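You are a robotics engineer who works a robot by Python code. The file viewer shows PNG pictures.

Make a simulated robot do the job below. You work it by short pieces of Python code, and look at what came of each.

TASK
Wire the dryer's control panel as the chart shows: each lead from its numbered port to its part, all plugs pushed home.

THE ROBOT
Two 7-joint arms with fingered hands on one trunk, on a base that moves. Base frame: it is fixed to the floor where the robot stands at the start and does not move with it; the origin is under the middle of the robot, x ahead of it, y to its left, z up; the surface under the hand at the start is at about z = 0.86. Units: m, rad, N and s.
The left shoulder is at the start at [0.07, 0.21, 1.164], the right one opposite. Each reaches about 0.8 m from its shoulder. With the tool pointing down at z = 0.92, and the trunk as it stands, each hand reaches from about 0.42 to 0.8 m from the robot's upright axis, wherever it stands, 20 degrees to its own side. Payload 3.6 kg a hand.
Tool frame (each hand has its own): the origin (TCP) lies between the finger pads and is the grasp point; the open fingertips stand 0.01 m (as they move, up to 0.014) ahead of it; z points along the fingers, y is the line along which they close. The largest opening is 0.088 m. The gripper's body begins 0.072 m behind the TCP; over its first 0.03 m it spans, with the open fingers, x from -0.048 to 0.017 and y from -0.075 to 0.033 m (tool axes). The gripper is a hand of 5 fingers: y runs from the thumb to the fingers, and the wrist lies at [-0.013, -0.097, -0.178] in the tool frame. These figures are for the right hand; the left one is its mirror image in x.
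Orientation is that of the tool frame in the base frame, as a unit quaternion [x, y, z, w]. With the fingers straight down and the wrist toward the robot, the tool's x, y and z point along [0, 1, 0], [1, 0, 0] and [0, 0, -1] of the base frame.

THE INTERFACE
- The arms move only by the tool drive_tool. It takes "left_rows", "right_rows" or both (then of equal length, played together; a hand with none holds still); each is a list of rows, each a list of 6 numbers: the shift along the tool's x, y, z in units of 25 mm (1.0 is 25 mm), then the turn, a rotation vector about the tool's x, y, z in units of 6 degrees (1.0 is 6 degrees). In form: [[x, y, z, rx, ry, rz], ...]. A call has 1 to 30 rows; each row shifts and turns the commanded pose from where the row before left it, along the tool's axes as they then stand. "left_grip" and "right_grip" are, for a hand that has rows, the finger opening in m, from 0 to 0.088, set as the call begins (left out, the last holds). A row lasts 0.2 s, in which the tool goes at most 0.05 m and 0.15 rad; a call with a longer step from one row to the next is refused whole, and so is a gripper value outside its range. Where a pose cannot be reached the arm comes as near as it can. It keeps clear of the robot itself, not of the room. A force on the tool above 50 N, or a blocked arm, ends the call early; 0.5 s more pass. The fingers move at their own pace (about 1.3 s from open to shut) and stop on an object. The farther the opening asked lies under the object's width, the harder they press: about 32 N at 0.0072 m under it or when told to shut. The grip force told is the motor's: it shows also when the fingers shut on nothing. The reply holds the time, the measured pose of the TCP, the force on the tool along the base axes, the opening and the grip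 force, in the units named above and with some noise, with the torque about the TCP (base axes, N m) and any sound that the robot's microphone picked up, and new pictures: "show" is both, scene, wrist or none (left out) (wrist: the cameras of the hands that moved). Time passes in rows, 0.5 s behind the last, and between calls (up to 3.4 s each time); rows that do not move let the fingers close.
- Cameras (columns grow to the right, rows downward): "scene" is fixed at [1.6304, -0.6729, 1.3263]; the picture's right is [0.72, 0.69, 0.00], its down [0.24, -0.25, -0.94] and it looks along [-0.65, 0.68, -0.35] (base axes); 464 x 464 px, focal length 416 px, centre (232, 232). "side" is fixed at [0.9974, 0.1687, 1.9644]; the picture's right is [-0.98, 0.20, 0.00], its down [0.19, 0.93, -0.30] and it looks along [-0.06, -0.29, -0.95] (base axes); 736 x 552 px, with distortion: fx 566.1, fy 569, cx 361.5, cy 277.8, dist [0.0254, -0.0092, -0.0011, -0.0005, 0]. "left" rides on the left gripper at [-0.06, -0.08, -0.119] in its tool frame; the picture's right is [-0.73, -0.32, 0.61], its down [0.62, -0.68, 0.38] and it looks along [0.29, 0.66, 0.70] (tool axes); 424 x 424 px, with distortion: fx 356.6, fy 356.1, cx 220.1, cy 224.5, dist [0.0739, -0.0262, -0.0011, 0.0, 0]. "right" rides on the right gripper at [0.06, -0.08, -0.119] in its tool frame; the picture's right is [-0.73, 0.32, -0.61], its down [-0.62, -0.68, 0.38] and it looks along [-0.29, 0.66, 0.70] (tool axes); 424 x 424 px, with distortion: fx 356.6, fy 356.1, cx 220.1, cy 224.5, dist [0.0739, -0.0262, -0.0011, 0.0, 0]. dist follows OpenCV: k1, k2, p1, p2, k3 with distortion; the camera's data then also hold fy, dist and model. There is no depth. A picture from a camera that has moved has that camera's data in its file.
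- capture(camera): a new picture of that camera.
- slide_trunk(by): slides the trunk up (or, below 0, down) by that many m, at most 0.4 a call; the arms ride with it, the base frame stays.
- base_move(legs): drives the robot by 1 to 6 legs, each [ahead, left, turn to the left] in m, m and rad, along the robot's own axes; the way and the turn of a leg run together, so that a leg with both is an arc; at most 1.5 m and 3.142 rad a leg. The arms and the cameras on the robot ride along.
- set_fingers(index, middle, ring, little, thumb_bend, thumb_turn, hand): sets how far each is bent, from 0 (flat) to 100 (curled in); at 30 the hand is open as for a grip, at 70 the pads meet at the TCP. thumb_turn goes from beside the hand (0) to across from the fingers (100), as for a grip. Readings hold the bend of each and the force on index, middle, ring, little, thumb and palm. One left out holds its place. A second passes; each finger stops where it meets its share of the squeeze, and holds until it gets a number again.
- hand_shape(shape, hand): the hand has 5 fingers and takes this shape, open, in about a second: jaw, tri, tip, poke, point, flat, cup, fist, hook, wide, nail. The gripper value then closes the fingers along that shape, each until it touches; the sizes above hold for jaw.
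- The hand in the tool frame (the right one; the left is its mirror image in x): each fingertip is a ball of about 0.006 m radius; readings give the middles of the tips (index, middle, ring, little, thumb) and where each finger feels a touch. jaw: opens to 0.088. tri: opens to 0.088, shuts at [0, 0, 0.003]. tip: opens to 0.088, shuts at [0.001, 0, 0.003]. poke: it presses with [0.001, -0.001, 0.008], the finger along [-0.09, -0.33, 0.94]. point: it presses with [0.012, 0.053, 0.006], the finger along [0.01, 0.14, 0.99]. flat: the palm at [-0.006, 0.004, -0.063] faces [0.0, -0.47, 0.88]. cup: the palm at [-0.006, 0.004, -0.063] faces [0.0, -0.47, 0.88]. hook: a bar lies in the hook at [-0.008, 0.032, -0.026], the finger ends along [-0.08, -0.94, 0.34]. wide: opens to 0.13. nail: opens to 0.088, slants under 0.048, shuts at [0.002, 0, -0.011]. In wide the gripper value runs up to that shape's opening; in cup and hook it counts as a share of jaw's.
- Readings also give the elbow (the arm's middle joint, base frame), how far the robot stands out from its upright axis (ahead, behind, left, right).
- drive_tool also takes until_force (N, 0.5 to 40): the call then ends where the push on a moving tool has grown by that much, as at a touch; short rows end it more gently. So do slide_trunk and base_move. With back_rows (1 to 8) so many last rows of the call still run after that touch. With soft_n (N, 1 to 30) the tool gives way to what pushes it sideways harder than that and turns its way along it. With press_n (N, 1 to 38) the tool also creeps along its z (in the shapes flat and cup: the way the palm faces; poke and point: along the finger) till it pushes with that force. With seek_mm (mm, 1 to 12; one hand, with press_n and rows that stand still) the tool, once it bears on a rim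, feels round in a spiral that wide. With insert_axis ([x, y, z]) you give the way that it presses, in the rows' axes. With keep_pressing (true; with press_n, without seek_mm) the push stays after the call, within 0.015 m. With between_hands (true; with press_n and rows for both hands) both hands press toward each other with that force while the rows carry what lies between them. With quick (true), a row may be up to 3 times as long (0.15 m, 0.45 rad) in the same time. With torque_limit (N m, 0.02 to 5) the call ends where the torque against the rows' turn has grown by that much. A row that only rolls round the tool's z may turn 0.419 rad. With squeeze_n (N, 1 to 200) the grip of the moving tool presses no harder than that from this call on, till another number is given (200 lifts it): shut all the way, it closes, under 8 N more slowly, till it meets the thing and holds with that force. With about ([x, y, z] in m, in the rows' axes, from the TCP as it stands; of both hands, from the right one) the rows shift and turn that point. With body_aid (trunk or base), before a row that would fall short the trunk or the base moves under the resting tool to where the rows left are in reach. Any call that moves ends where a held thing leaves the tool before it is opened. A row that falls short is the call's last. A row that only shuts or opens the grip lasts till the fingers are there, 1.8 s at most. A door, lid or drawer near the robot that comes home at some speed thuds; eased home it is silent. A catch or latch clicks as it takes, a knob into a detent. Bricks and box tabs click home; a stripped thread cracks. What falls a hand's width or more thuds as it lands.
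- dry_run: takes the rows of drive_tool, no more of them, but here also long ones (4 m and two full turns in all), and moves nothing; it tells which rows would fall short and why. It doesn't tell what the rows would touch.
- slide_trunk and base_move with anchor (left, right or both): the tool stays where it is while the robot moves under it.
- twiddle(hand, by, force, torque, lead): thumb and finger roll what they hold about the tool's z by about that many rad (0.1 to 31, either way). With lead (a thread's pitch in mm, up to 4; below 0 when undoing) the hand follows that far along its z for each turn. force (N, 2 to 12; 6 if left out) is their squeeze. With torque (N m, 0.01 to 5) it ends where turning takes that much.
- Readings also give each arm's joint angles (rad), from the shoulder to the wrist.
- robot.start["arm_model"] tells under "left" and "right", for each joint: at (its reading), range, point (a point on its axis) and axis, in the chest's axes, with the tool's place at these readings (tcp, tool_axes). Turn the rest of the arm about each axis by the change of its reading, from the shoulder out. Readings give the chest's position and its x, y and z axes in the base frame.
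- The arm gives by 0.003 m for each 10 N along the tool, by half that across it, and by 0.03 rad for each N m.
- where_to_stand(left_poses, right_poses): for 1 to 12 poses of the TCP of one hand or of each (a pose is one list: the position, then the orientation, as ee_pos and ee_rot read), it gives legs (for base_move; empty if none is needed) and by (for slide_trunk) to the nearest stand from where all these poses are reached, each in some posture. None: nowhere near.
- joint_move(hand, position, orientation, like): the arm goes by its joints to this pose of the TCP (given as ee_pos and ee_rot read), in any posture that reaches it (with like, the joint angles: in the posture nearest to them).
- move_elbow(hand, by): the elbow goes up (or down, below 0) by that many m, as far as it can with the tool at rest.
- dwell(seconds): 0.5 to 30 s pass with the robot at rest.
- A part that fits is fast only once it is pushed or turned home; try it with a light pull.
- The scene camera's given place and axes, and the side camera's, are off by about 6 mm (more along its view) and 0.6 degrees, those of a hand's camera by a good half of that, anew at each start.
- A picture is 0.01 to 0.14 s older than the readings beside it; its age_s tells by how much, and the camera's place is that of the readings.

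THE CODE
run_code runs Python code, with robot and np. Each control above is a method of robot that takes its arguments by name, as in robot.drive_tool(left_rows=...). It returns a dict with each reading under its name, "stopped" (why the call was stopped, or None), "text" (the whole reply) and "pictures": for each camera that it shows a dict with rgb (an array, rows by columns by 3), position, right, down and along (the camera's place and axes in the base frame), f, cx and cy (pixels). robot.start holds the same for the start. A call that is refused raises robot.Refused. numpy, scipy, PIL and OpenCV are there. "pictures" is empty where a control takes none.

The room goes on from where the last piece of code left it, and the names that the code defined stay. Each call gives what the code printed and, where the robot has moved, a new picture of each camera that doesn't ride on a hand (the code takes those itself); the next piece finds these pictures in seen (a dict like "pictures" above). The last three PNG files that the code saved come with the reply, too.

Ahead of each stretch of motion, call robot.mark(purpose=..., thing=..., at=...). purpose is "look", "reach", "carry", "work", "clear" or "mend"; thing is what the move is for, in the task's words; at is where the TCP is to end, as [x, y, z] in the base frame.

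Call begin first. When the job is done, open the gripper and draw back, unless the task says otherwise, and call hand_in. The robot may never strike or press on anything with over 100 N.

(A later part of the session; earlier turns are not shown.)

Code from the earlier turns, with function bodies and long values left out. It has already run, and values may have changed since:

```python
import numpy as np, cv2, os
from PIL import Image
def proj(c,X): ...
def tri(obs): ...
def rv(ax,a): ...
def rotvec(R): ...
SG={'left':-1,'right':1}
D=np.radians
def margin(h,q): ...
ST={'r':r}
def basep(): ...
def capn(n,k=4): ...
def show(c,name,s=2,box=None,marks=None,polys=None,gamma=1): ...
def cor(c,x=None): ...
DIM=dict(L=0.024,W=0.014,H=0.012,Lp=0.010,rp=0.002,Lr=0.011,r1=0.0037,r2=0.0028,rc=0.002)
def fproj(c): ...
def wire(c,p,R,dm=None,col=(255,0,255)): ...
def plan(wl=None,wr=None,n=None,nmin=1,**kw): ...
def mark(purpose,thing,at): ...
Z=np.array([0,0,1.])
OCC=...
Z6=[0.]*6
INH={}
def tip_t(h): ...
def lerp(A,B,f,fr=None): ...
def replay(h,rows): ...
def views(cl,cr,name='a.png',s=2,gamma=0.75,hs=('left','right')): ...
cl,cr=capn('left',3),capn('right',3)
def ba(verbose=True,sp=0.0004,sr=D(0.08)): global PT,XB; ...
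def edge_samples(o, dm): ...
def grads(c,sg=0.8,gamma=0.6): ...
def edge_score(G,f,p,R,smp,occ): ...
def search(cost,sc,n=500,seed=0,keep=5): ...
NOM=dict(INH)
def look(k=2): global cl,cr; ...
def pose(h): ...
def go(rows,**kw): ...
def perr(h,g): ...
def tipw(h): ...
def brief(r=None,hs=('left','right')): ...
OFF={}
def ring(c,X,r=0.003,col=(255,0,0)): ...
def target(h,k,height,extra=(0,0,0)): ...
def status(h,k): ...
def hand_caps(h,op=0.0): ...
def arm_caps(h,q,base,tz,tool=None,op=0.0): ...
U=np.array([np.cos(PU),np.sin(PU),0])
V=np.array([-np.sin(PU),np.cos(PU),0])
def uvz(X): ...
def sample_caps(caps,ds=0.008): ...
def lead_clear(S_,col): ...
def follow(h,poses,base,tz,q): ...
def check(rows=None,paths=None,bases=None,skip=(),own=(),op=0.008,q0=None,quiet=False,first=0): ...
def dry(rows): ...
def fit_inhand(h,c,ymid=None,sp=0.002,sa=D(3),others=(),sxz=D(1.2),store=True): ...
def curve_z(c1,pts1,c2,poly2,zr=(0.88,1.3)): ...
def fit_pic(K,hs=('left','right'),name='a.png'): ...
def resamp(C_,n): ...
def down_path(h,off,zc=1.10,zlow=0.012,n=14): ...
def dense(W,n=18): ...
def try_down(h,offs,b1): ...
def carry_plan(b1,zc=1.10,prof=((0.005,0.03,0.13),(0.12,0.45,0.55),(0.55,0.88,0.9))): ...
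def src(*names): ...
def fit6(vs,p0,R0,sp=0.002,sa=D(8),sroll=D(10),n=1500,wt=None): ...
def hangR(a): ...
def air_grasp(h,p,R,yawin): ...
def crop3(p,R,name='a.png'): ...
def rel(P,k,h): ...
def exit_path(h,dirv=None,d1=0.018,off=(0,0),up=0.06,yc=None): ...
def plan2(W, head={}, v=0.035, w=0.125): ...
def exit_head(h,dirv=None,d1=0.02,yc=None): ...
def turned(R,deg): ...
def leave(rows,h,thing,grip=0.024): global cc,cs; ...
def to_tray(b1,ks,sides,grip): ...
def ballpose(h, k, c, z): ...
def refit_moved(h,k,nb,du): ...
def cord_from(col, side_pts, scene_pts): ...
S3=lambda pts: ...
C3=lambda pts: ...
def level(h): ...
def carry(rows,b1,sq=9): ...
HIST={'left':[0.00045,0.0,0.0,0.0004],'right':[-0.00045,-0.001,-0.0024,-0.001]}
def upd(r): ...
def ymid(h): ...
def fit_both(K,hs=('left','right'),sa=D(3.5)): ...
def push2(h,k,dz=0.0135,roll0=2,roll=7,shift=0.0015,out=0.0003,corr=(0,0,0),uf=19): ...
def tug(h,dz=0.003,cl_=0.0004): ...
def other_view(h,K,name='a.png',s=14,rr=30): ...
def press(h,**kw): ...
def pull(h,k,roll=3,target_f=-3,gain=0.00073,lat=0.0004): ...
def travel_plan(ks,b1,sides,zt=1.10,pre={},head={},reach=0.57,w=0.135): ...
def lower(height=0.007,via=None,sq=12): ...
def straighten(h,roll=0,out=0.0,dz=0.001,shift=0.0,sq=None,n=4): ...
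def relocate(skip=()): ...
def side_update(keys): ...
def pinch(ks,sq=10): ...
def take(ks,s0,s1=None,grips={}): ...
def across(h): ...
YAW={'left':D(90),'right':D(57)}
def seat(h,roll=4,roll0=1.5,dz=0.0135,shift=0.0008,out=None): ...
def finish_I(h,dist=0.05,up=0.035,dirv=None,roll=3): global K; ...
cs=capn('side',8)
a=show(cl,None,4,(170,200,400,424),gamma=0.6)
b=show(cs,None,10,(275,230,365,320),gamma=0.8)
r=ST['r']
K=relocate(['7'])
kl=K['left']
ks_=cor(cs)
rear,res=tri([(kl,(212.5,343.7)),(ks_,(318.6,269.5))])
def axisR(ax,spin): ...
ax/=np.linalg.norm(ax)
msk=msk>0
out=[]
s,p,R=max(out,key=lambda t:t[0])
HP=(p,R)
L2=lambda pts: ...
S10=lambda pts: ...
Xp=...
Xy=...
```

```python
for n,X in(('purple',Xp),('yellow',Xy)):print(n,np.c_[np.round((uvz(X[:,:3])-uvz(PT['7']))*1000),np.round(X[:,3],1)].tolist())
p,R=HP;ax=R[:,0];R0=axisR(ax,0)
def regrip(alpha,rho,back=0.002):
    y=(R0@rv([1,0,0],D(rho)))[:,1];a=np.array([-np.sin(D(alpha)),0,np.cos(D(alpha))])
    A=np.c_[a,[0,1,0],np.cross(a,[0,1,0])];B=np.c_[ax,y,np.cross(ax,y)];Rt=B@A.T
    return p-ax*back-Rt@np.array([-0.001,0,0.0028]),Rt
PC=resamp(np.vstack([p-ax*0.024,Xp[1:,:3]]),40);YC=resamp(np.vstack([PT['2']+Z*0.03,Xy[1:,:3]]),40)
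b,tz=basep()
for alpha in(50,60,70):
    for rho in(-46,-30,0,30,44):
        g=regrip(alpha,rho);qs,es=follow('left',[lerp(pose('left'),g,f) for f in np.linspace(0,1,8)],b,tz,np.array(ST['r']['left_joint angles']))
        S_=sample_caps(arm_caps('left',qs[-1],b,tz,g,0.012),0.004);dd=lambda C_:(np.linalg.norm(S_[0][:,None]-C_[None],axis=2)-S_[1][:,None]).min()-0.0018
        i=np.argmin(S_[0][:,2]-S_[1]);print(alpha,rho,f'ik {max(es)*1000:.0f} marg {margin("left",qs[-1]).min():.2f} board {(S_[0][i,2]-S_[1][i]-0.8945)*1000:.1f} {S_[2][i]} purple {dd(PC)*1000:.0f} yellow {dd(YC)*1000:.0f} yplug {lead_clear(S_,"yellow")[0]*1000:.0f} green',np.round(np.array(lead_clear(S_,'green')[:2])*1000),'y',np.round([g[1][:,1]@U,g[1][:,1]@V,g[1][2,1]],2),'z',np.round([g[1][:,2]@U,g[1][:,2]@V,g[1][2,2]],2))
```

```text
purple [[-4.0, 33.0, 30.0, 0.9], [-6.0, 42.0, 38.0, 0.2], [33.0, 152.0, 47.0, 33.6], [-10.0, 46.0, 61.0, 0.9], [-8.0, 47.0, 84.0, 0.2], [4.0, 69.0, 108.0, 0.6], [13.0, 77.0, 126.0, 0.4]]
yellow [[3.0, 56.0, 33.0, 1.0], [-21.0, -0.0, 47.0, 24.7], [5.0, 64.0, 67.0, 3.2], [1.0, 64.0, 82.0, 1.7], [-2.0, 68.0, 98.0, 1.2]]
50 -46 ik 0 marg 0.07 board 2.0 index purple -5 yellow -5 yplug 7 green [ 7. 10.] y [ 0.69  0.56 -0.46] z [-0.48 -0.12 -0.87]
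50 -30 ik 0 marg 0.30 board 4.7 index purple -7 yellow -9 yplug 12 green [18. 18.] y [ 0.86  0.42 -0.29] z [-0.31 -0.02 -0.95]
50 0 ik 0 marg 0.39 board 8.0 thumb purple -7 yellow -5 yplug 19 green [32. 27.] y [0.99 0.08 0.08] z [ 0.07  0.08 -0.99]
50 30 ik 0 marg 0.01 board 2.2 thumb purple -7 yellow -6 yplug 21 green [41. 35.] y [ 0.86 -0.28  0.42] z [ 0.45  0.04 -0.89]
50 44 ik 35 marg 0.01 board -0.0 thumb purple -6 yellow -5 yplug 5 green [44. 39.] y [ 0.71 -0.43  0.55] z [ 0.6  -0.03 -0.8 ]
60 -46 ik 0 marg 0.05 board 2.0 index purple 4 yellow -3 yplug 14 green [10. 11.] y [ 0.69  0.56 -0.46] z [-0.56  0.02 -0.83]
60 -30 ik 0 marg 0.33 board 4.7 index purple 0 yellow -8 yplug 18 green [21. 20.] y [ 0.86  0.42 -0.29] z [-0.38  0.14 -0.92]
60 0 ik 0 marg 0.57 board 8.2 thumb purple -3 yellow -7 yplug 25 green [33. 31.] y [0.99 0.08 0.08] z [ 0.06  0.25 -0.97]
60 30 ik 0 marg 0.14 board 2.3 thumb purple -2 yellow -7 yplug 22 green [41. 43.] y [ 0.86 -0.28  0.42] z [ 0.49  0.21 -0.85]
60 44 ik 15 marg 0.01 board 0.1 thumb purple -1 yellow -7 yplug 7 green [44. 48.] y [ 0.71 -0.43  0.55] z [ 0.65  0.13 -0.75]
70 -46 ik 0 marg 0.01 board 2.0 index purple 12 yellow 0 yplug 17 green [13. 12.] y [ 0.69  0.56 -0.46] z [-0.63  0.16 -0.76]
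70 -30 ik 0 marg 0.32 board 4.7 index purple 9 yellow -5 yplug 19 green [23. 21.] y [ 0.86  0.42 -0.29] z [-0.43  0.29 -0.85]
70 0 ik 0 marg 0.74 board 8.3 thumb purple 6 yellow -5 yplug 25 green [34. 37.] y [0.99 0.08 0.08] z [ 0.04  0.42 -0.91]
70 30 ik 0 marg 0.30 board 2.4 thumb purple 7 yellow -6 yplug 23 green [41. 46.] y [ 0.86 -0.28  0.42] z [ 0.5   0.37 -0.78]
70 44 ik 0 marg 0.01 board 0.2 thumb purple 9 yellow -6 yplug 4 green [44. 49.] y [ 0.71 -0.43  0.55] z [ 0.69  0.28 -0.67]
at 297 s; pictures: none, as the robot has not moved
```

```python
PC=resamp(np.vstack([p-ax*0.024,Xp[[1,3,4,5,6],:3]]),40);YC=resamp(np.vstack([PT['2']+Z*0.03,Xy[[2,3,4],:3],Xy[4,:3]+Z*0.03-U*0.015]),40)
for alpha in(50,55,60,65):
    for rho in(-38,-32,-26):
        g=regrip(alpha,rho);qs,es=follow('left',[lerp(pose('left'),g,f) for f in np.linspace(0,1,8)],b,tz,np.array(ST['r']['left_joint angles']))
        S_=sample_caps(arm_caps('left',qs[-1],b,tz,g,0.012),0.004);dd=lambda C_:(np.linalg.norm(S_[0][:,None]-C_[None],axis=2)-S_[1][:,None]).min()-0.0018
        i=np.argmin(S_[0][:,2]-S_[1]);print(alpha,rho,f'ik {max(es)*1000:.0f} marg {margin("left",qs[-1]).min():.2f} board {(S_[0][i,2]-S_[1][i]-0.8945)*1000:.1f} {S_[2][i]} purple {dd(PC)*1000:.0f} yellow {dd(YC)*1000:.0f} yplug {lead_clear(S_,"yellow")[0]*1000:.0f} green',np.round(np.array(lead_clear(S_,'green')[:2])*1000),'red',np.round(np.array(lead_clear(S_,'red')[:2])*1000))
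```

```text
50 -38 ik 0 marg 0.19 board 3.3 index purple -3 yellow -4 yplug 10 green [12. 14.] red [42. 39.]
50 -32 ik 0 marg 0.28 board 4.3 index purple -4 yellow -3 yplug 11 green [16. 17.] red [45. 44.]
50 -26 ik 0 marg 0.35 board 5.4 index purple -5 yellow -2 yplug 13 green [20. 20.] red [47. 48.]
55 -38 ik 0 marg 0.19 board 3.3 index purple -2 yellow -0 yplug 13 green [14. 15.] red [42. 39.]
55 -32 ik 0 marg 0.29 board 4.3 index purple -3 yellow 1 yplug 15 green [18. 18.] red [45. 43.]
55 -26 ik 0 marg 0.38 board 5.4 index purple -4 yellow 2 yplug 16 green [22. 21.] red [48. 48.]
60 -38 ik 0 marg 0.19 board 3.3 index purple 2 yellow 4 yplug 16 green [15. 16.] red [42. 39.]
60 -32 ik 0 marg 0.29 board 4.3 index purple 0 yellow 5 yplug 18 green [19. 19.] red [45. 43.]
60 -26 ik 0 marg 0.39 board 5.4 index purple -1 yellow 6 yplug 19 green [23. 22.] red [48. 47.]
65 -38 ik 0 marg 0.18 board 3.3 index purple 6 yellow 9 yplug 18 green [16. 17.] red [42. 37.]
65 -32 ik 0 marg 0.29 board 4.3 index purple 5 yellow 10 yplug 19 green [21. 20.] red [45. 41.]
65 -26 ik 0 marg 0.40 board 5.4 index purple 3 yellow 11 yplug 20 green [24. 22.] red [48. 46.]
at 297 s; pictures: none, as the robot has not moved
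```

```python
g=regrip(63,-34);nn=g[1][:,2]-ax*(g[1][:,2]@ax);nn/=np.linalg.norm(nn)
pre=(g[0]-nn*0.016,g[1]);p0,R0_=pose('left')
W=[(p0-V*0.007+Z*0.006,lerp(pose('left'),pre,0.1)[1]),pre];rows=plan(W,None,nmin=8)
PB=np.array([p+ax*t for t in np.linspace(-0.0118,0.0118,10)])
def clear_plug(path,op):
    out=[]
    for gg in path:
        S_=sample_caps([(gg[0]+gg[1]@a,gg[0]+gg[1]@b_,r_,t) for a,b_,r_,t in hand_caps('left',op)],0.003)
        out.append((round(((np.linalg.norm(S_[0][:,None]-PB[None],axis=2)-S_[1][:,None]).min()-0.0075)*1000),round(((np.linalg.norm(S_[0][:,None]-PC[None],axis=2)-S_[1][:,None]).min()-0.0018)*1000),round((S_[0][:,2]-S_[1]).min()*1000-894.5)))
    return out
print(np.round((uvz(pre[0])-uvz(PT['7']))*1000,1),np.round((uvz(p0)-uvz(PT['7']))*1000,1),np.round([nn@U,nn@V,nn[2]],2))
print(clear_plug(replay('left',rows),0.013));print(clear_plug([lerp(pre,g,f) for f in np.linspace(0,1,5)],0.013));dry(plan(W+[g],None))
```

```text
[ 6.9  7.5 29.2] [-1.2 -3.5 17.8] [-0.56  0.54 -0.63]
[(9, 32, 11), (11, 34, 14), (10, 31, 14), (9, 29, 14), (9, 26, 14), (8, 20, 14), (9, 16, 14), (9, 15, 14)]
[(9, 15, 14), (6, 12, 11), (4, 9, 9), (3, 6, 6), (2, 3, 4)]
dry 9 rows: every row is in reach
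at 297 s; pictures: scene, side
```

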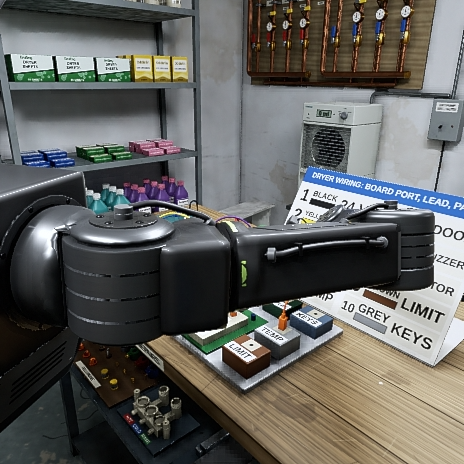

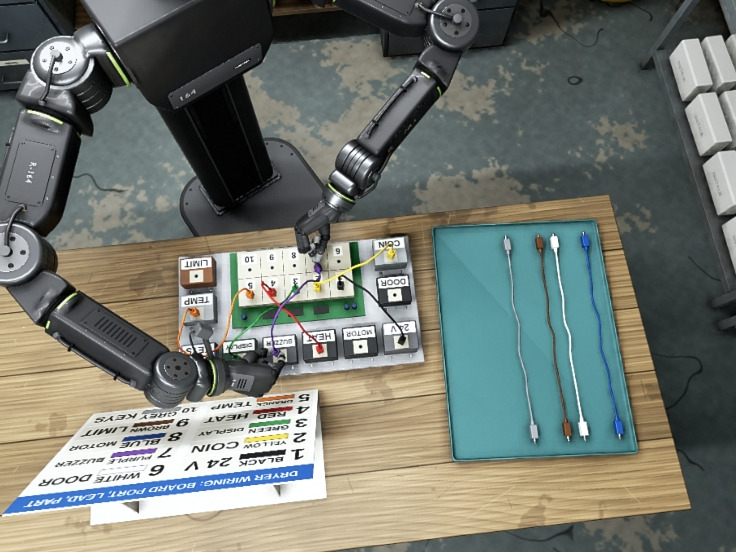

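```python
INH.pop('left',None);kl_prev=kl
mark('mend','purple lead',g[0])
r=go(rows,left_grip=0.024);brief(hs=['left'])
look(6);cs=capn('side',6);K=relocate(['7']);kl=K['left'];ks_=cor(cs)
(p2,R2),s=fit6([(kl,OCC['left']),(kl_prev,msk),(ks_,None)],HP[0],HP[1],sp=0.001,sa=D(3),sroll=D(5),n=1200,wt=[1,0.8,0.4])
def say(p,R):
    y0=axisR(R[:,0],0);print('tip',np.round((uvz(p+R[:,0]*0.0203)-uvz(PT['7']))*1000,1),'mid',np.round((uvz(p)-uvz(PT['7']))*1000,1),'axis',np.round([R[:,0]@U,R[:,0]@V,R[2,0]],2),'spin',round(np.degrees(np.arctan2(R[:,1]@y0[:,2],R[:,1]@y0[:,1])),1))
say(*HP);say(p2,R2)
u,v=np.round(proj(kl,p2)).astype(int)
Image.fromarray(np.hstack([show(kl,None,5,(u-77,v-77,u+77,v+77),gamma=0.5,polys=wire(kl,p2,R2)+[ring(kl,PT['7'])]),show(ks_,None,22,(301,250,336,285),gamma=0.7,polys=wire(ks_,p2,R2))])).save('a.png')
```

```text
t 299.0 stopped: None | base [ 1.177 -0.651  1.979] 0.003
  left F [-0.8, 0.4, -0.8] T [-0.01, -0.02, 0.02] open 0.0213 grip 0.1 ff [0.0, 0.0, 0.1, 0.0, 0.0, 0.0] q [ 1.46  0.33 -1.6   1.8   1.18 -1.18 -0.22]
   > right_touch: [[0.0011, 0.0046, 0.0028], -, -, -, [-0.0007, -0.0072, 0.0023]]
122 left 6:[1.7 0.8] q0.93; 8:[1.2 1.2] q0.88; 9:[0.8 1.5] q0.90; 10:[0.8 1.8] q0.90
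123 right MOTOR:[-1.1 -6.4] q0.48 X; DOOR:[-0.4 -0.3] q0.83
left true-minus-assumed TCP mm [ 0.7 -0.   0.6] res 0.3
right true-minus-assumed TCP mm [ 0.1  0.2 -0.2] res 0.0
tip [-0.4 -0.1  0.7] mid [-2.7 14.3 14.9] axis [ 0.11 -0.71 -0.7 ] spin 43.9
tip [ 0.1 -0.4  0.1] mid [-3.1 12.9 15.1] axis [ 0.16 -0.66 -0.74] spin 46.4
at 299 s; pictures: scene, side, a.png
```

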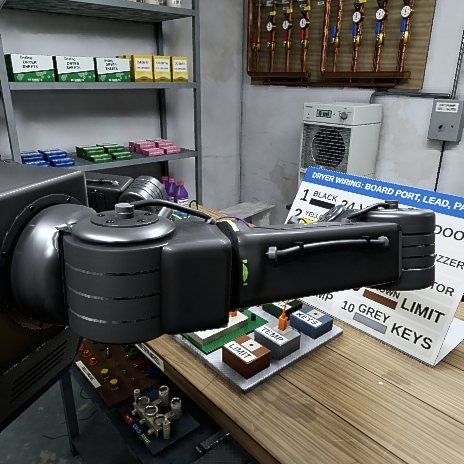

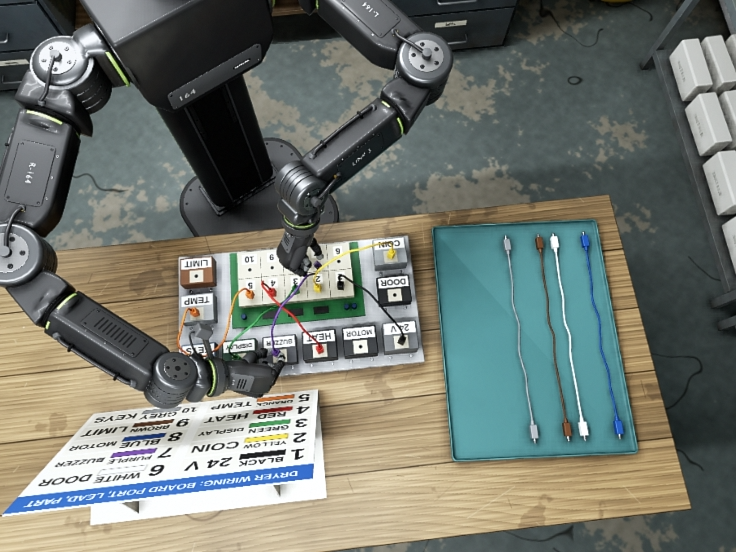

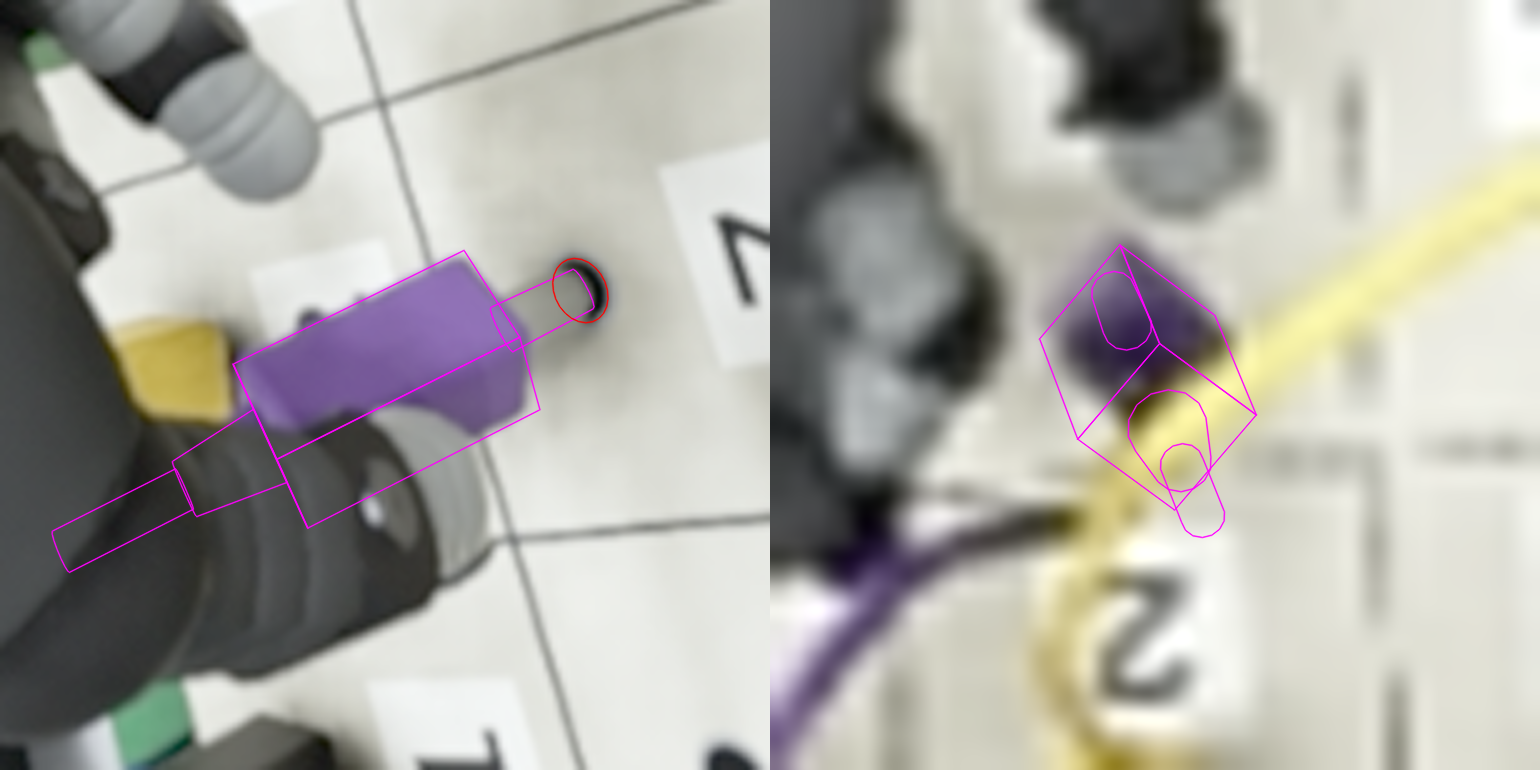

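```python
look(6);cs=capn('side',8);K=relocate(['7']);kl=K['left'];ks_=cor(cs)
lm=np.zeros((424,424),np.uint8)
u0,v0=u-77,v-77;cv2.fillPoly(lm,[np.round(np.array([(0,150),(110,340),(150,418),(280,428),(350,405),(410,400),(470,430),(492,490),(490,545),(430,600),(250,680),(0,740)])/5+[u0,v0]).astype(np.int32)],1);lm=lm>0
sm=np.zeros((552,736),np.uint8);cv2.line(sm,(314,275),(335,259),1,4);sm=sm>0
def fit_tip(vs,wt,p0,R0,hole):
    ex=[(grads(k),fproj(k),edge_samples(R0.T@(k['position']-p0),DIM),o) for k,o in vs];sc=np.array([0.0005,0.0005,0.0008,D(8),D(5),D(5)]);t0=hole-Z*0.0003
    def P_(x):
        R=R0@cv2.Rodrigues(x[3:])[0];return t0+x[:3]-R[:,0]*0.0203,R
    x,fv=search(lambda x:-sum(w*edge_score(G,f,*P_(x),s,o) for w,(G,f,s,o) in zip(wt,ex))+2*((x/sc)**2).sum(),sc,n=1500,keep=6);return P_(x),-fv
out=[]
for lean_ in(32,40):
    a_=np.array([0.14*U-np.sin(D(lean_))*V-np.cos(D(lean_))*Z])[0];a_/=np.linalg.norm(a_)
    (pp,RR),s=fit_tip([(kl,lm),(ks_,sm)],[1,0.8],PT['7']-a_*0.02,axisR(a_,D(48)),PT['7']);print(round(s),end=' ');say(pp,RR);out.append((s,pp,RR))
s,p2,R2=max(out,key=lambda t:t[0])
Image.fromarray(np.hstack([show(kl,None,5,(u-77,v-77,u+77,v+77),gamma=0.5,polys=wire(kl,p2,R2)+[ring(kl,PT['7'])]),show(ks_,None,22,(301,250,336,285),gamma=0.7,polys=wire(ks_,p2,R2))])).save('a.png')
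views(cl,cr,'b.png')
```

```text
124 left 6:[1.7 0.8] q0.93; 8:[1.2 1.2] q0.88; 9:[0.8 1.5] q0.90; 10:[0.8 1.8] q0.91
125 right MOTOR:[-0.9 -6.4] q0.49 X; DOOR:[-0.3 -0.2] q0.83
left true-minus-assumed TCP mm [ 0.7 -0.   0.6] res 0.3
right true-minus-assumed TCP mm [ 0.1  0.2 -0.1] res 0.0
630 tip [-0.5  0.7  0.5] mid [-2.3  9.9 18.5] axis [ 0.09 -0.46 -0.89] spin 47.7
622 tip [-0.2  0.5  0.4] mid [-2.3  9.8 18.3] axis [ 0.1  -0.46 -0.88] spin 46.0
at 299 s; pictures: a.png, b.png
```

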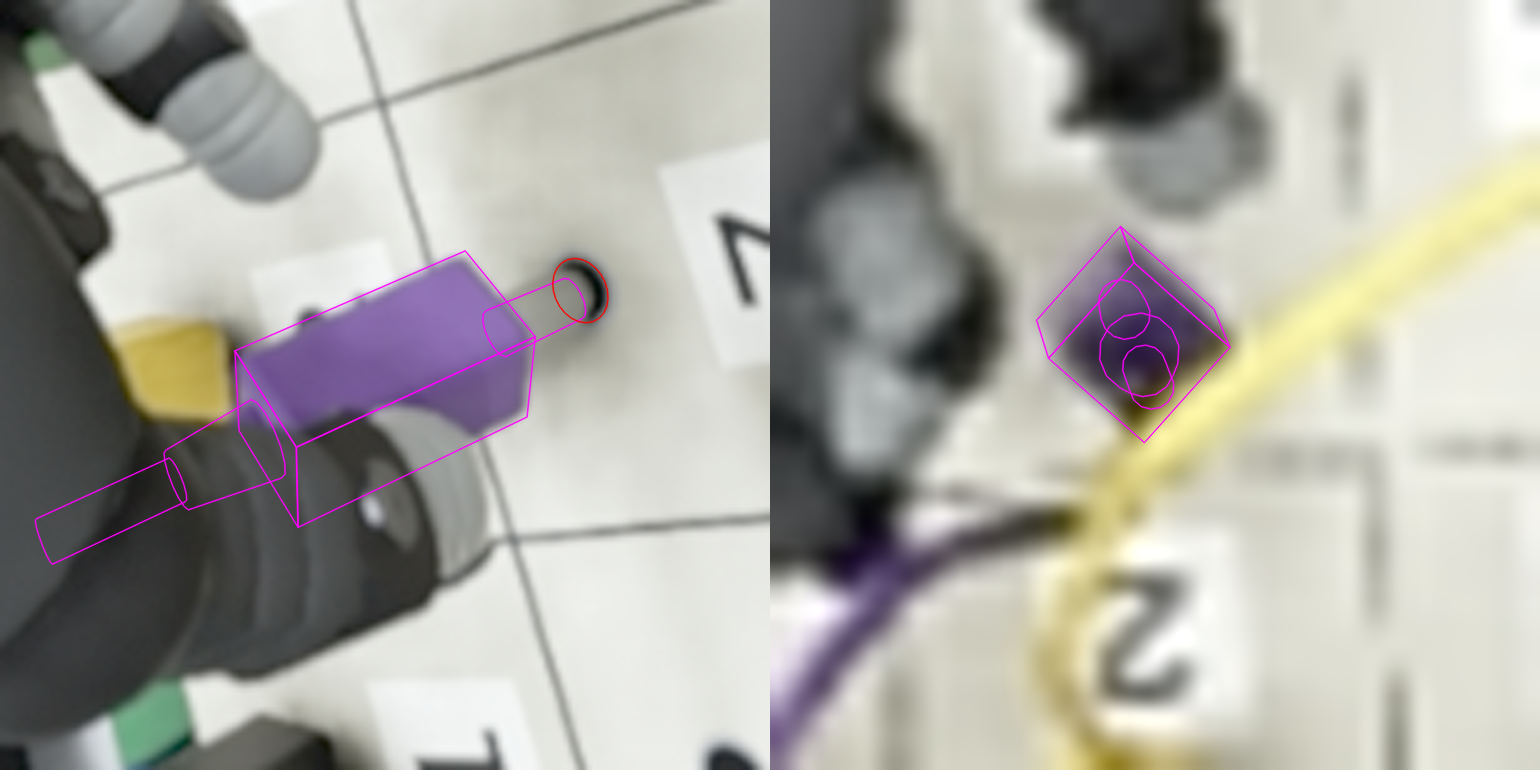

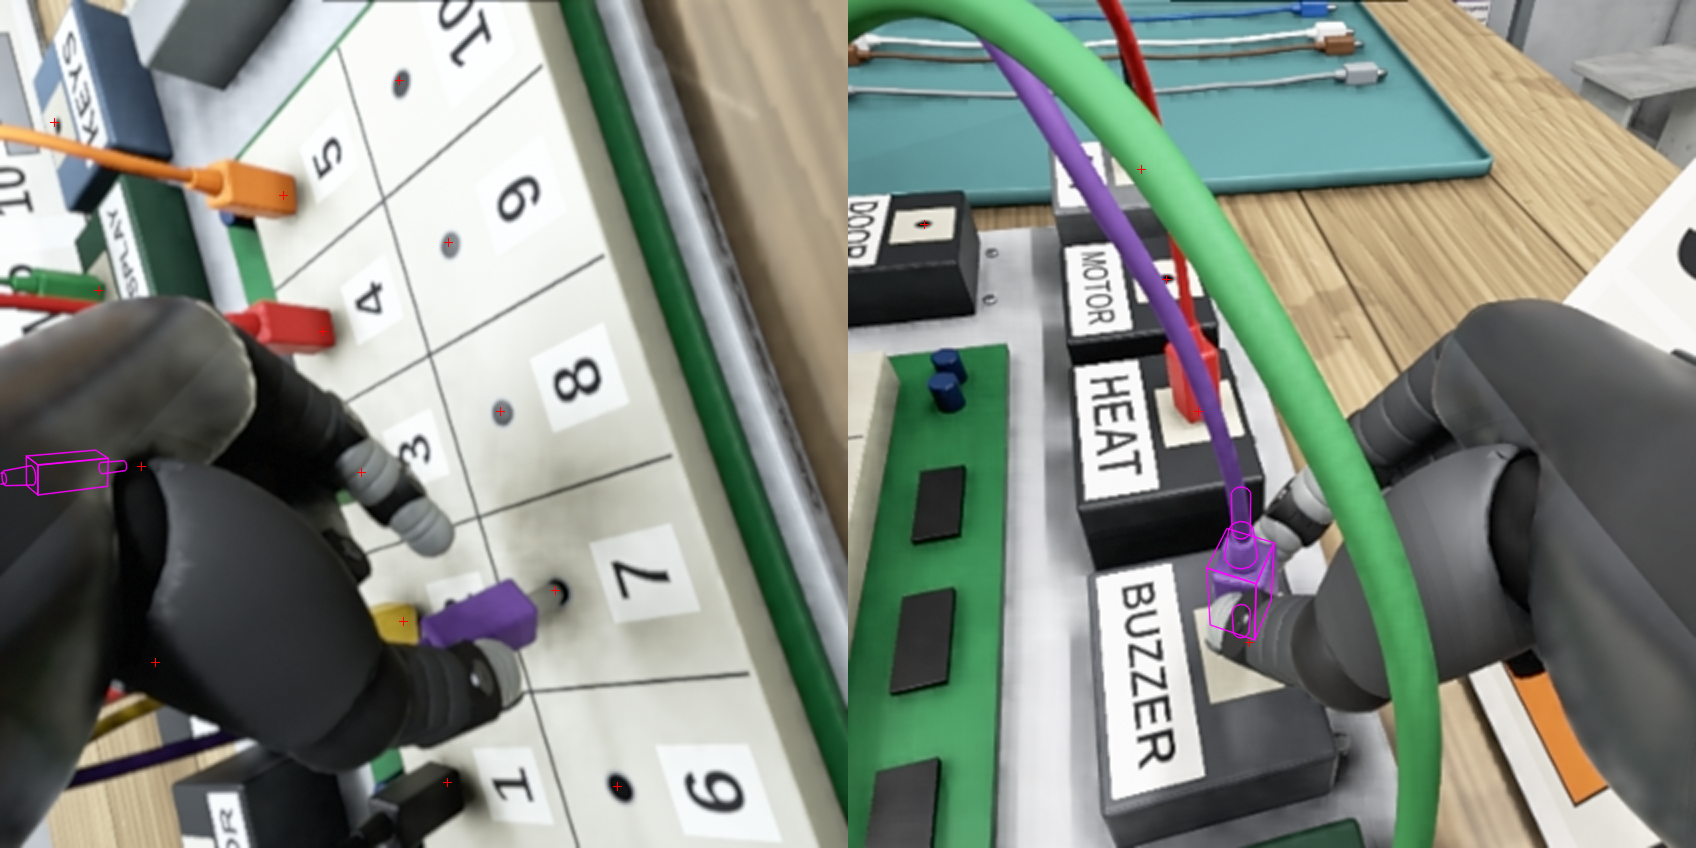

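```python
p,R=p2,R2;ax=R[:,0];R0=axisR(ax,0)
g=regrip(51,-38,back=0.003);g=(g[0]-OFF['left'],g[1])
print('turn',np.round(np.degrees(rotvec(pose('left')[1].T@g[1])),1),'shift',np.round(pose('left')[1].T@(g[0]-pose('left')[0])*1000,1))
PB=np.array([p+ax*t for t in np.linspace(-0.0118,0.0118,10)]);PC=np.array([p-ax*t for t in np.linspace(0.02,0.04,8)])
rows=plan([g],None,v=0.006,nmin=4);print(clear_plug(replay('left',rows),0.011))
r=go(rows,until_force=3);brief(hs=['left']);perr('left',g)
kl_prev=kl;look(6);cs=capn('side',6);K=relocate(['7']);kl=K['left'];ks_=cor(cs)
(p3,R3),s=fit_tip([(kl,OCC['left']),(kl_prev,lm),(ks_,sm)],[1,0.5,0.4],p2,R2,PT['7']);say(p3,R3)
def in_tool(h,p,R):
    pt,Rt=pose(h);pt=pt+OFF[h];a_=Rt.T@R[:,0];c_=Rt.T@(p-pt)-np.array([SG[h]*0.001,0,0.0028]);y=max([R[:,1],-R[:,1],R[:,2],-R[:,2]],key=lambda v:v@Rt[:,1])
    print('centre from pinch: along',round(c_@a_*1000,1),'y',round(c_[1]*1000,1),'across',round(c_@np.cross(a_,[0,1,0])*1000,1),'axis',np.round(a_,2),'face',np.round(Rt.T@y,2))
in_tool('left',p3,R3)
u,v=np.round(proj(kl,p3)).astype(int)
Image.fromarray(np.hstack([show(kl,None,5,(u-77,v-77,u+77,v+77),gamma=0.5,polys=wire(kl,p3,R3)+[ring(kl,PT['7'])]),show(ks_,None,22,(301,250,336,285),gamma=0.7,polys=wire(ks_,p3,R3))])).save('a.png')
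```

```text
turn [-3.4  3.7 -9.1] shift [ 5.5 -4.4  9.5]
[(0, 10, 13), (0, 7, 12), (1, 4, 11), (1, 3, 10)]
t 300.9 stopped: None | base [ 1.176 -0.651  1.979] 0.003
  left F [0.7, -0.3, -0.7] T [0.0, 0.01, -0.02] open 0.0213 grip 0.0 ff [0.0, 0.1, 0.1, 0.0, 0.0, 0.0] q [ 1.41  0.4  -1.59  1.89  0.97 -1.11 -0.05]
   > right_touch: [[0.0006, 0.0047, 0.0036], -, -, -, [0.0009, -0.0075, 0.0027]]
left err mm [-0.3 -0.3 -1.2] deg [-0.06 -0.17 -0.04] read-cam [-1.2  1.3  0.9] elbow [0.755, -0.4391, 1.1203]
126 left 6:[5.8 0.1] q0.93; 8:[5.  0.3] q0.93; 9:[4.7 0.4] q0.93; MOTOR:[3.6 0.1] q0.75
127 right DOOR:[-0.1 -0.2] q0.83
left true-minus-assumed TCP mm [0.7 1.2 1.9] res 0.2
right true-minus-assumed TCP mm [ 0.1  0.  -0.1] res 0.0
tip [-0.1 -0.7  1.6] mid [-2.1  8.1 19.8] axis [ 0.1  -0.43 -0.9 ] spin 52.7
centre from pinch: along 3.1 y -1.4 across 2.7 axis [-0.77  0.02  0.64] face [ 0.01  1.   -0.02]
at 301 s; pictures: scene, side, a.png
```

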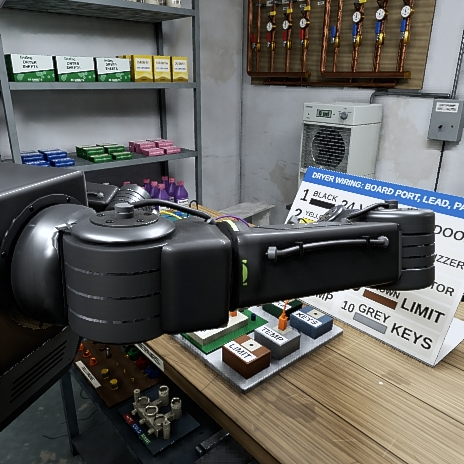

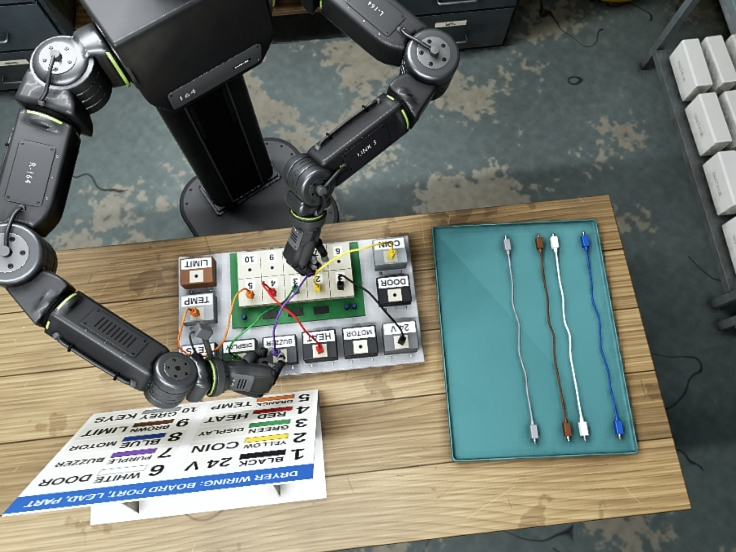

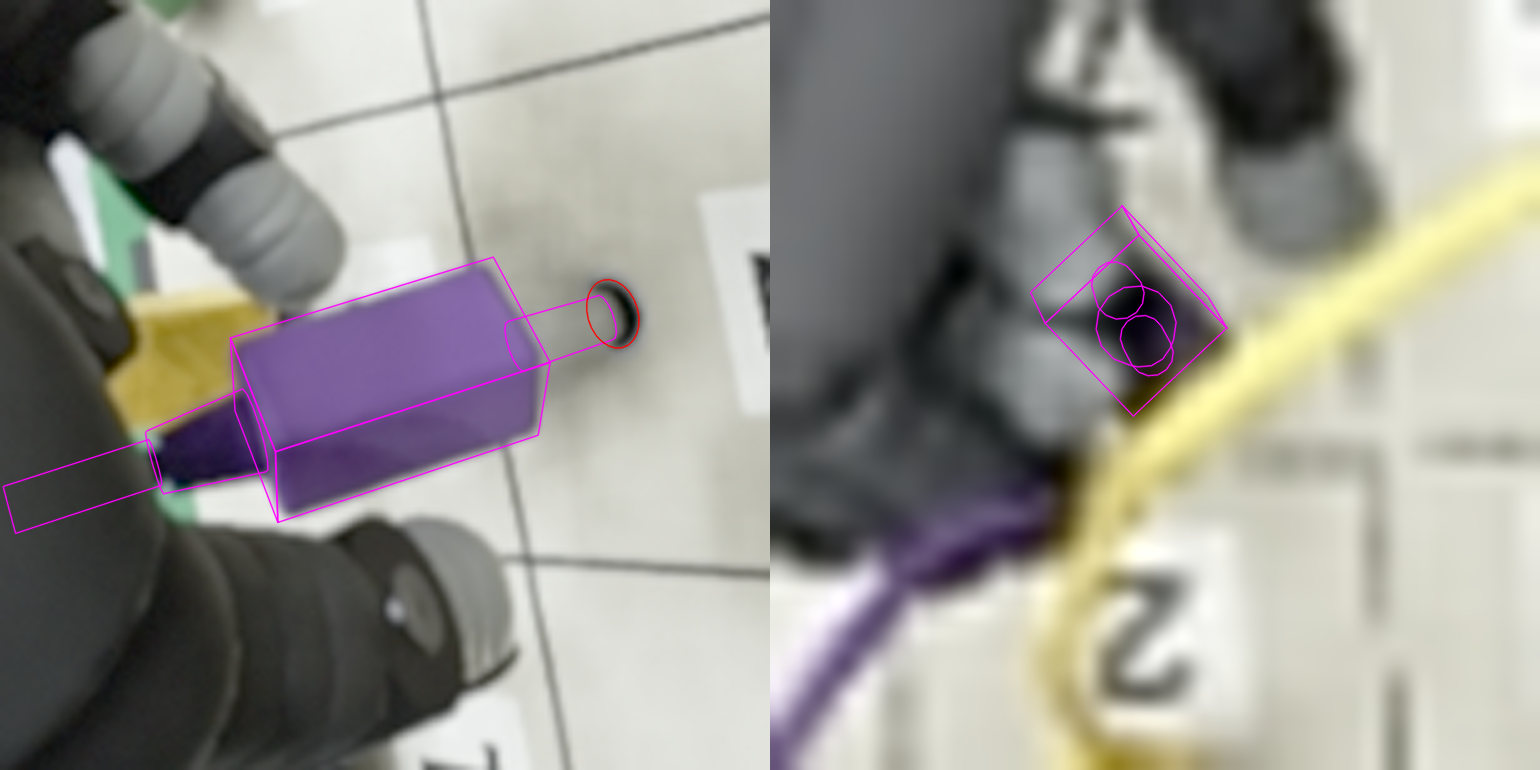

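```python
r=go({'left_rows':[Z6]},squeeze_n=10,left_grip=0.0);brief(hs=['left'])
a=np.array([-np.sin(D(50.5)),0,np.cos(D(50.5))]);n_=np.cross(a,[0,1,0])
INH['left']=(np.array([-0.001,ymid('left'),0.0028])+a*0.0035+n_*0.0012,np.c_[a,[0,1,0],n_]);NOM['left']=INH['left']
look(5);K=relocate(['7']);fit_both(K,['left']);NOM['left']=INH['left'];level('left');across('left');status('left','7');fit_pic(K,['left'])
```

```text
t 302.5 stopped: None | base [ 1.176 -0.651  1.979] 0.003
  left F [0.5, 0.5, 0.2] T [0.01, -0.02, -0.03] open 0.0056 grip 10.3 ff [9.7, 0.0, 0.0, 0.0, 9.8, 0.0] q [ 1.41  0.4  -1.59  1.89  0.97 -1.11 -0.05]
   > left_mean force: [0.18, 0.13, 0.34]
   > left_touch: [[-0.0017, 0.0064, 0.0039], -, -, -, [-0.0001, -0.0057, 0.0035]]
   > right_mean force: [-0.09, -0.16, -0.1]
   > right_touch: [[0.0011, 0.0046, 0.0034], -, -, -, [0.0012, -0.0069, 0.0037]]
128 left 6:[ 5.2 -0.7] q0.93; 8:[ 4.4 -0.4] q0.92; 9:[ 4.1 -0.3] q0.93; MOTOR:[ 3.4 -0.3] q0.75
129 right MOTOR:[-0.5 -0.1] q0.46 X; DOOR:[-0.2 -0.1] q0.84
left true-minus-assumed TCP mm [0.3 1.1 1.7] res 0.2
right true-minus-assumed TCP mm [ 0.   0.1 -0.1] res 0.0
1 view left dx mm [-0.8 -0.  -0.4] rot [1.1 3.  1.5] score 284 mid [-5.2 -0.2  3.9] tip [-20.2  -0.9  17.6] tilt -47.5
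left index-thumb: along pin 3.2 across 1.0 gap 19.7
left tips from plug middle: along [-2.  -5.1] across [-1.1 -2.2]
left 7 tip-hole mm [-1.4  0.3 -0.1] axis [-0.019 -0.433 -0.901]
at 303 s; pictures: scene, side, a.png
```

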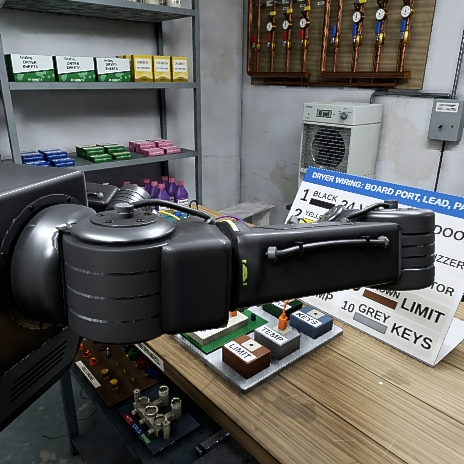

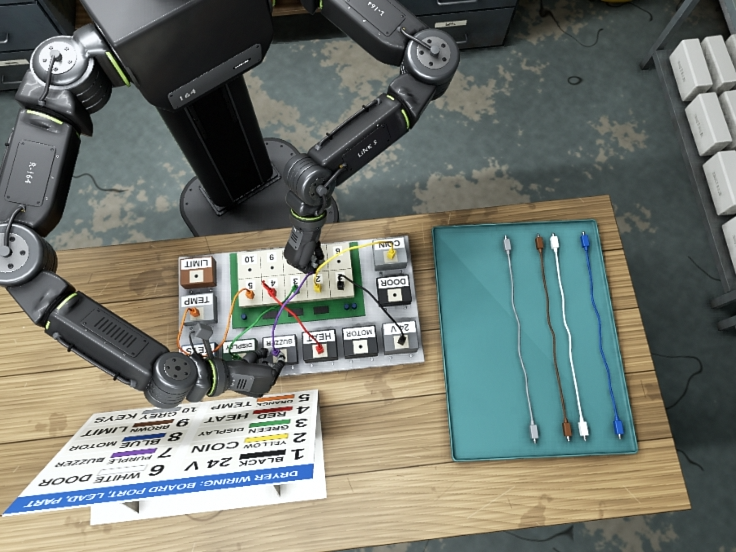

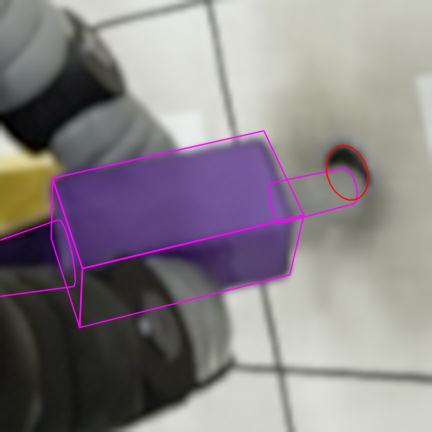

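```python
fit_inhand('left',cl,ymid=ymid('left'),sxz=D(4));NOM['left']=INH['left']
YAW['left']=D(62);G=target('left','7',0.004);t0=tipw('left')
pz=pose('left');W=[]
for f in(0.25,0.5,0.75,1):
    Rf=lerp(pz,G,f)[1];tip=t0*(1-f)+(PT['7']-OFF['left']+Z*0.004)*f+Z*0.002*np.sin(np.pi*f);W.append((tip-Rf@tip_t('left'),Rf))
rows=plan(W,None,nmin=6);check(rows,own=('board',),op=0);dry(rows)
r=go(rows,until_force=4);brief(hs=['left']);look(5)
K=relocate([]);HIST['left']=HIST['left'][-2:];fit_inhand('left',cl,ymid=ymid('left'),sxz=D(2.5));NOM['left']=INH['left'];level('left');across('left');status('left','7');fit_pic(K,['left'])
```

```text
left dx mm [-0.  -0.1 -0. ] rot [ 2.1 -2.2  1.9] score 327 mid [-5.3 -0.3  3.7] tip [-20.7  -2.   16.7] tilt -49.8
left: ik 0 static 33 plate/index@0 | arch2 11@0 
hands 147@0
dry 6 rows: every row is in reach
t 304.5 stopped: None | base [ 1.175 -0.652  1.979] 0.002
  left F [0.5, -0.7, -0.5] T [-0.02, 0.02, 0.02] open 0.0055 grip 10.1 ff [9.8, 0.1, 0.0, 0.1, 9.8, 0.0] q [ 1.16  0.64 -1.58  2.16  0.25 -0.8   0.06]
   > left_touch: [[-0.0027, 0.0055, 0.0034], -, -, -, [0.0005, -0.0049, 0.0027]]
   > right_touch: [[0.0018, 0.0044, 0.0032], -, -, -, [0.0009, -0.007, 0.0041]]
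130 left 6:[1.9 1.2] q0.85; 7:[-6.9  4.8] q0.60 X; 8:[1.3 0.5] q0.83; 9:[1.5 0.6] q0.66 X; 10:[ 0.9 -2.9] q0.79 X
131 right MOTOR:[-0.5  0. ] q0.60 X; DOOR:[-0.3 -0. ] q0.83
left true-minus-assumed TCP mm [0.5 0.3 0.5] res 0.1
right true-minus-assumed TCP mm [ 0.   0.1 -0. ] res 0.0
left dx mm [0.7 0.2 0.9] rot [ 2.9 -1.5  2.7] score 433 mid [-4.6  0.2  4.4] tip [-20.3  -2.9  16.9] tilt -51.3
left index-thumb: along pin 1.9 across 1.3 gap 17.8
left tips from plug middle: along [-2.9 -4.8] across [-0.2 -1.5]
left 7 tip-hole mm [-0.8 -0.7  4.7] axis [-0.055 -0.051 -0.997]
at 304 s; pictures: scene, side, a.png
```

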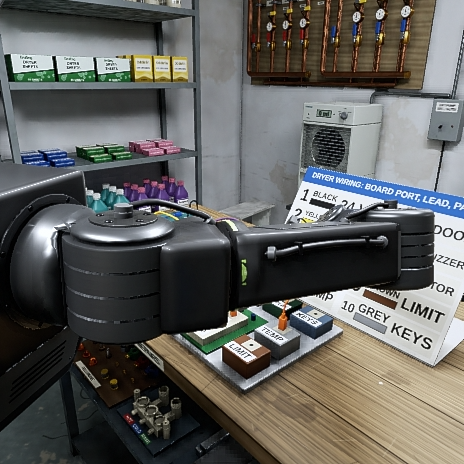

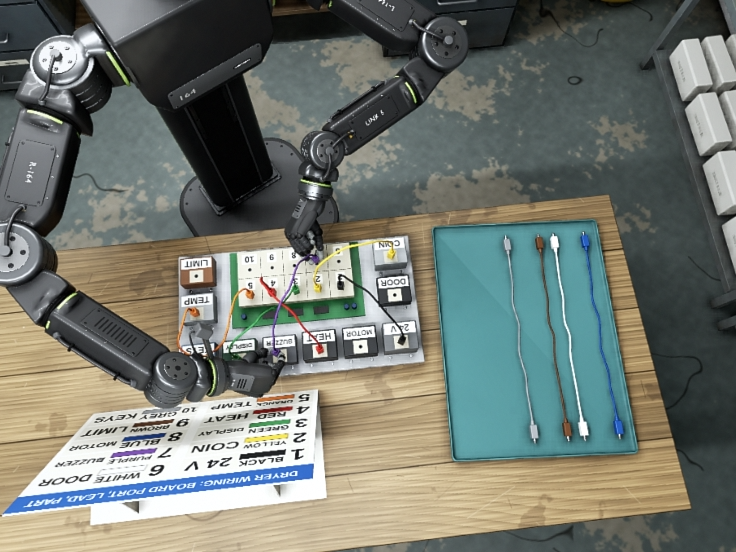

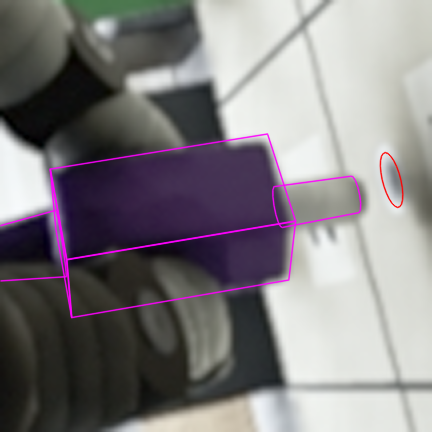

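```python
fit_inhand('left',cl,ymid=ymid('left'),sxz=D(2.5));NOM['left']=INH['left'];status('left','7')
G=target('left','7',-0.012);check(paths={'left':[target('left','7',0.002),G]},own=('board',),op=0);dry(plan([G],None))
s=seat('left',roll0=1.5,roll=4)
```

```text
left dx mm [0.1 0.1 0.1] rot [ 0.8 -0.9  0.4] score 458 mid [-4.6  0.2  4.4] tip [-20.4  -3.1  16.6] tilt -52.3
left 7 tip-hole mm [-0.9 -1.1  4.7] axis [-0.062 -0.071 -0.996]
left: ik 0 static 25 plate/thumb@1 
hands 172@0
dry 1 rows: every row is in reach
t 306.5 stopped: stopped in row 6 (left hand): the force on the tool changed by as much as was asked; the commanded pose now lies on the row's line, as far along as the tool got | base [ 1.175 -0.652  1.979] 0.002
  left F [1.1, 0.4, -0.2] T [-0.02, -0.01, -0.02] open 0.0052 grip 9.5 ff [10.5, 0.0, 0.0, 0.0, 9.4, 0.0] q [ 1.04  0.66 -1.53  2.16  0.07 -0.74  0.12]
   > left_touch: [[-0.0019, 0.0067, 0.004], -, -, -, [0.0, -0.0046, 0.0028]]
   > right_touch: [[0.0013, 0.0053, 0.0032], -, -, -, [0.0009, -0.007, 0.0032]]
   > stopped in row 6 (left hand): the force on the tool changed by as much as was asked; the commanded pose now lies on the row's line, as far along as the tool got
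left 7 tip-hole mm [ 0.5  1.2 -3.7] axis [-0.004  0.005 -1.   ]
132 left 
133 right MOTOR:[-0.6 -0.3] q0.57 X; DOOR:[-0.3 -0.4] q0.81
left no holes seen
right true-minus-assumed TCP mm [ 0.1  0.1 -0.2] res 0.0
1 view left dx mm [0.4 0.2 0.6] rot [-0.2 -0.4 -0.1] score 516 mid [-4.2  0.8  4.9] tip [-20.1  -2.4  17. ] tilt -52.7
left 7 tip-hole mm [ 0.4  1.7 -4.1] axis [ 0.002 -0.    -1.   ]
left grip point over hole mm [ 0.4  1.7 20.2]
t 309.3 stopped: None | base [ 1.177 -0.651  1.979] 0.002
  left F [3.4, 1.8, 10.7] T [0.07, -0.07, -0.03] open 0.0047 grip 19.8 ff [22.4, 0.0, 0.0, 0.0, 18.1, 0.0] q [ 0.92  0.7  -1.47  2.13 -0.05 -0.61  0.18]
   > left_touch: [[-0.0001, 0.0078, 0.004], -, -, -, [0.0034, -0.0031, 0.0014]]
   > right_touch: [[0.0013, 0.0053, 0.0034], -, -, -, [0.0004, -0.0067, 0.0022]]
   > heard: snap
tips [-0.0012, 0.0113, 0.0038] [0.0039, -0.0059, 0.0003] y -3.0 l 2.1 z 11.3 roll 15.2 pitch 53.8
134 left 
135 right MOTOR:[-0.7  0.2] q0.55 X; DOOR:[0.1 0.2] q0.83
left no holes seen
right true-minus-assumed TCP mm [-0.1 -0.   0.1] res 0.0
lean to index 1.1 deg, toward wrist -2.3 deg, depth 10.8 mm, spin -10, score 238
snap True
at 309 s; pictures: scene, side, a.png
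```

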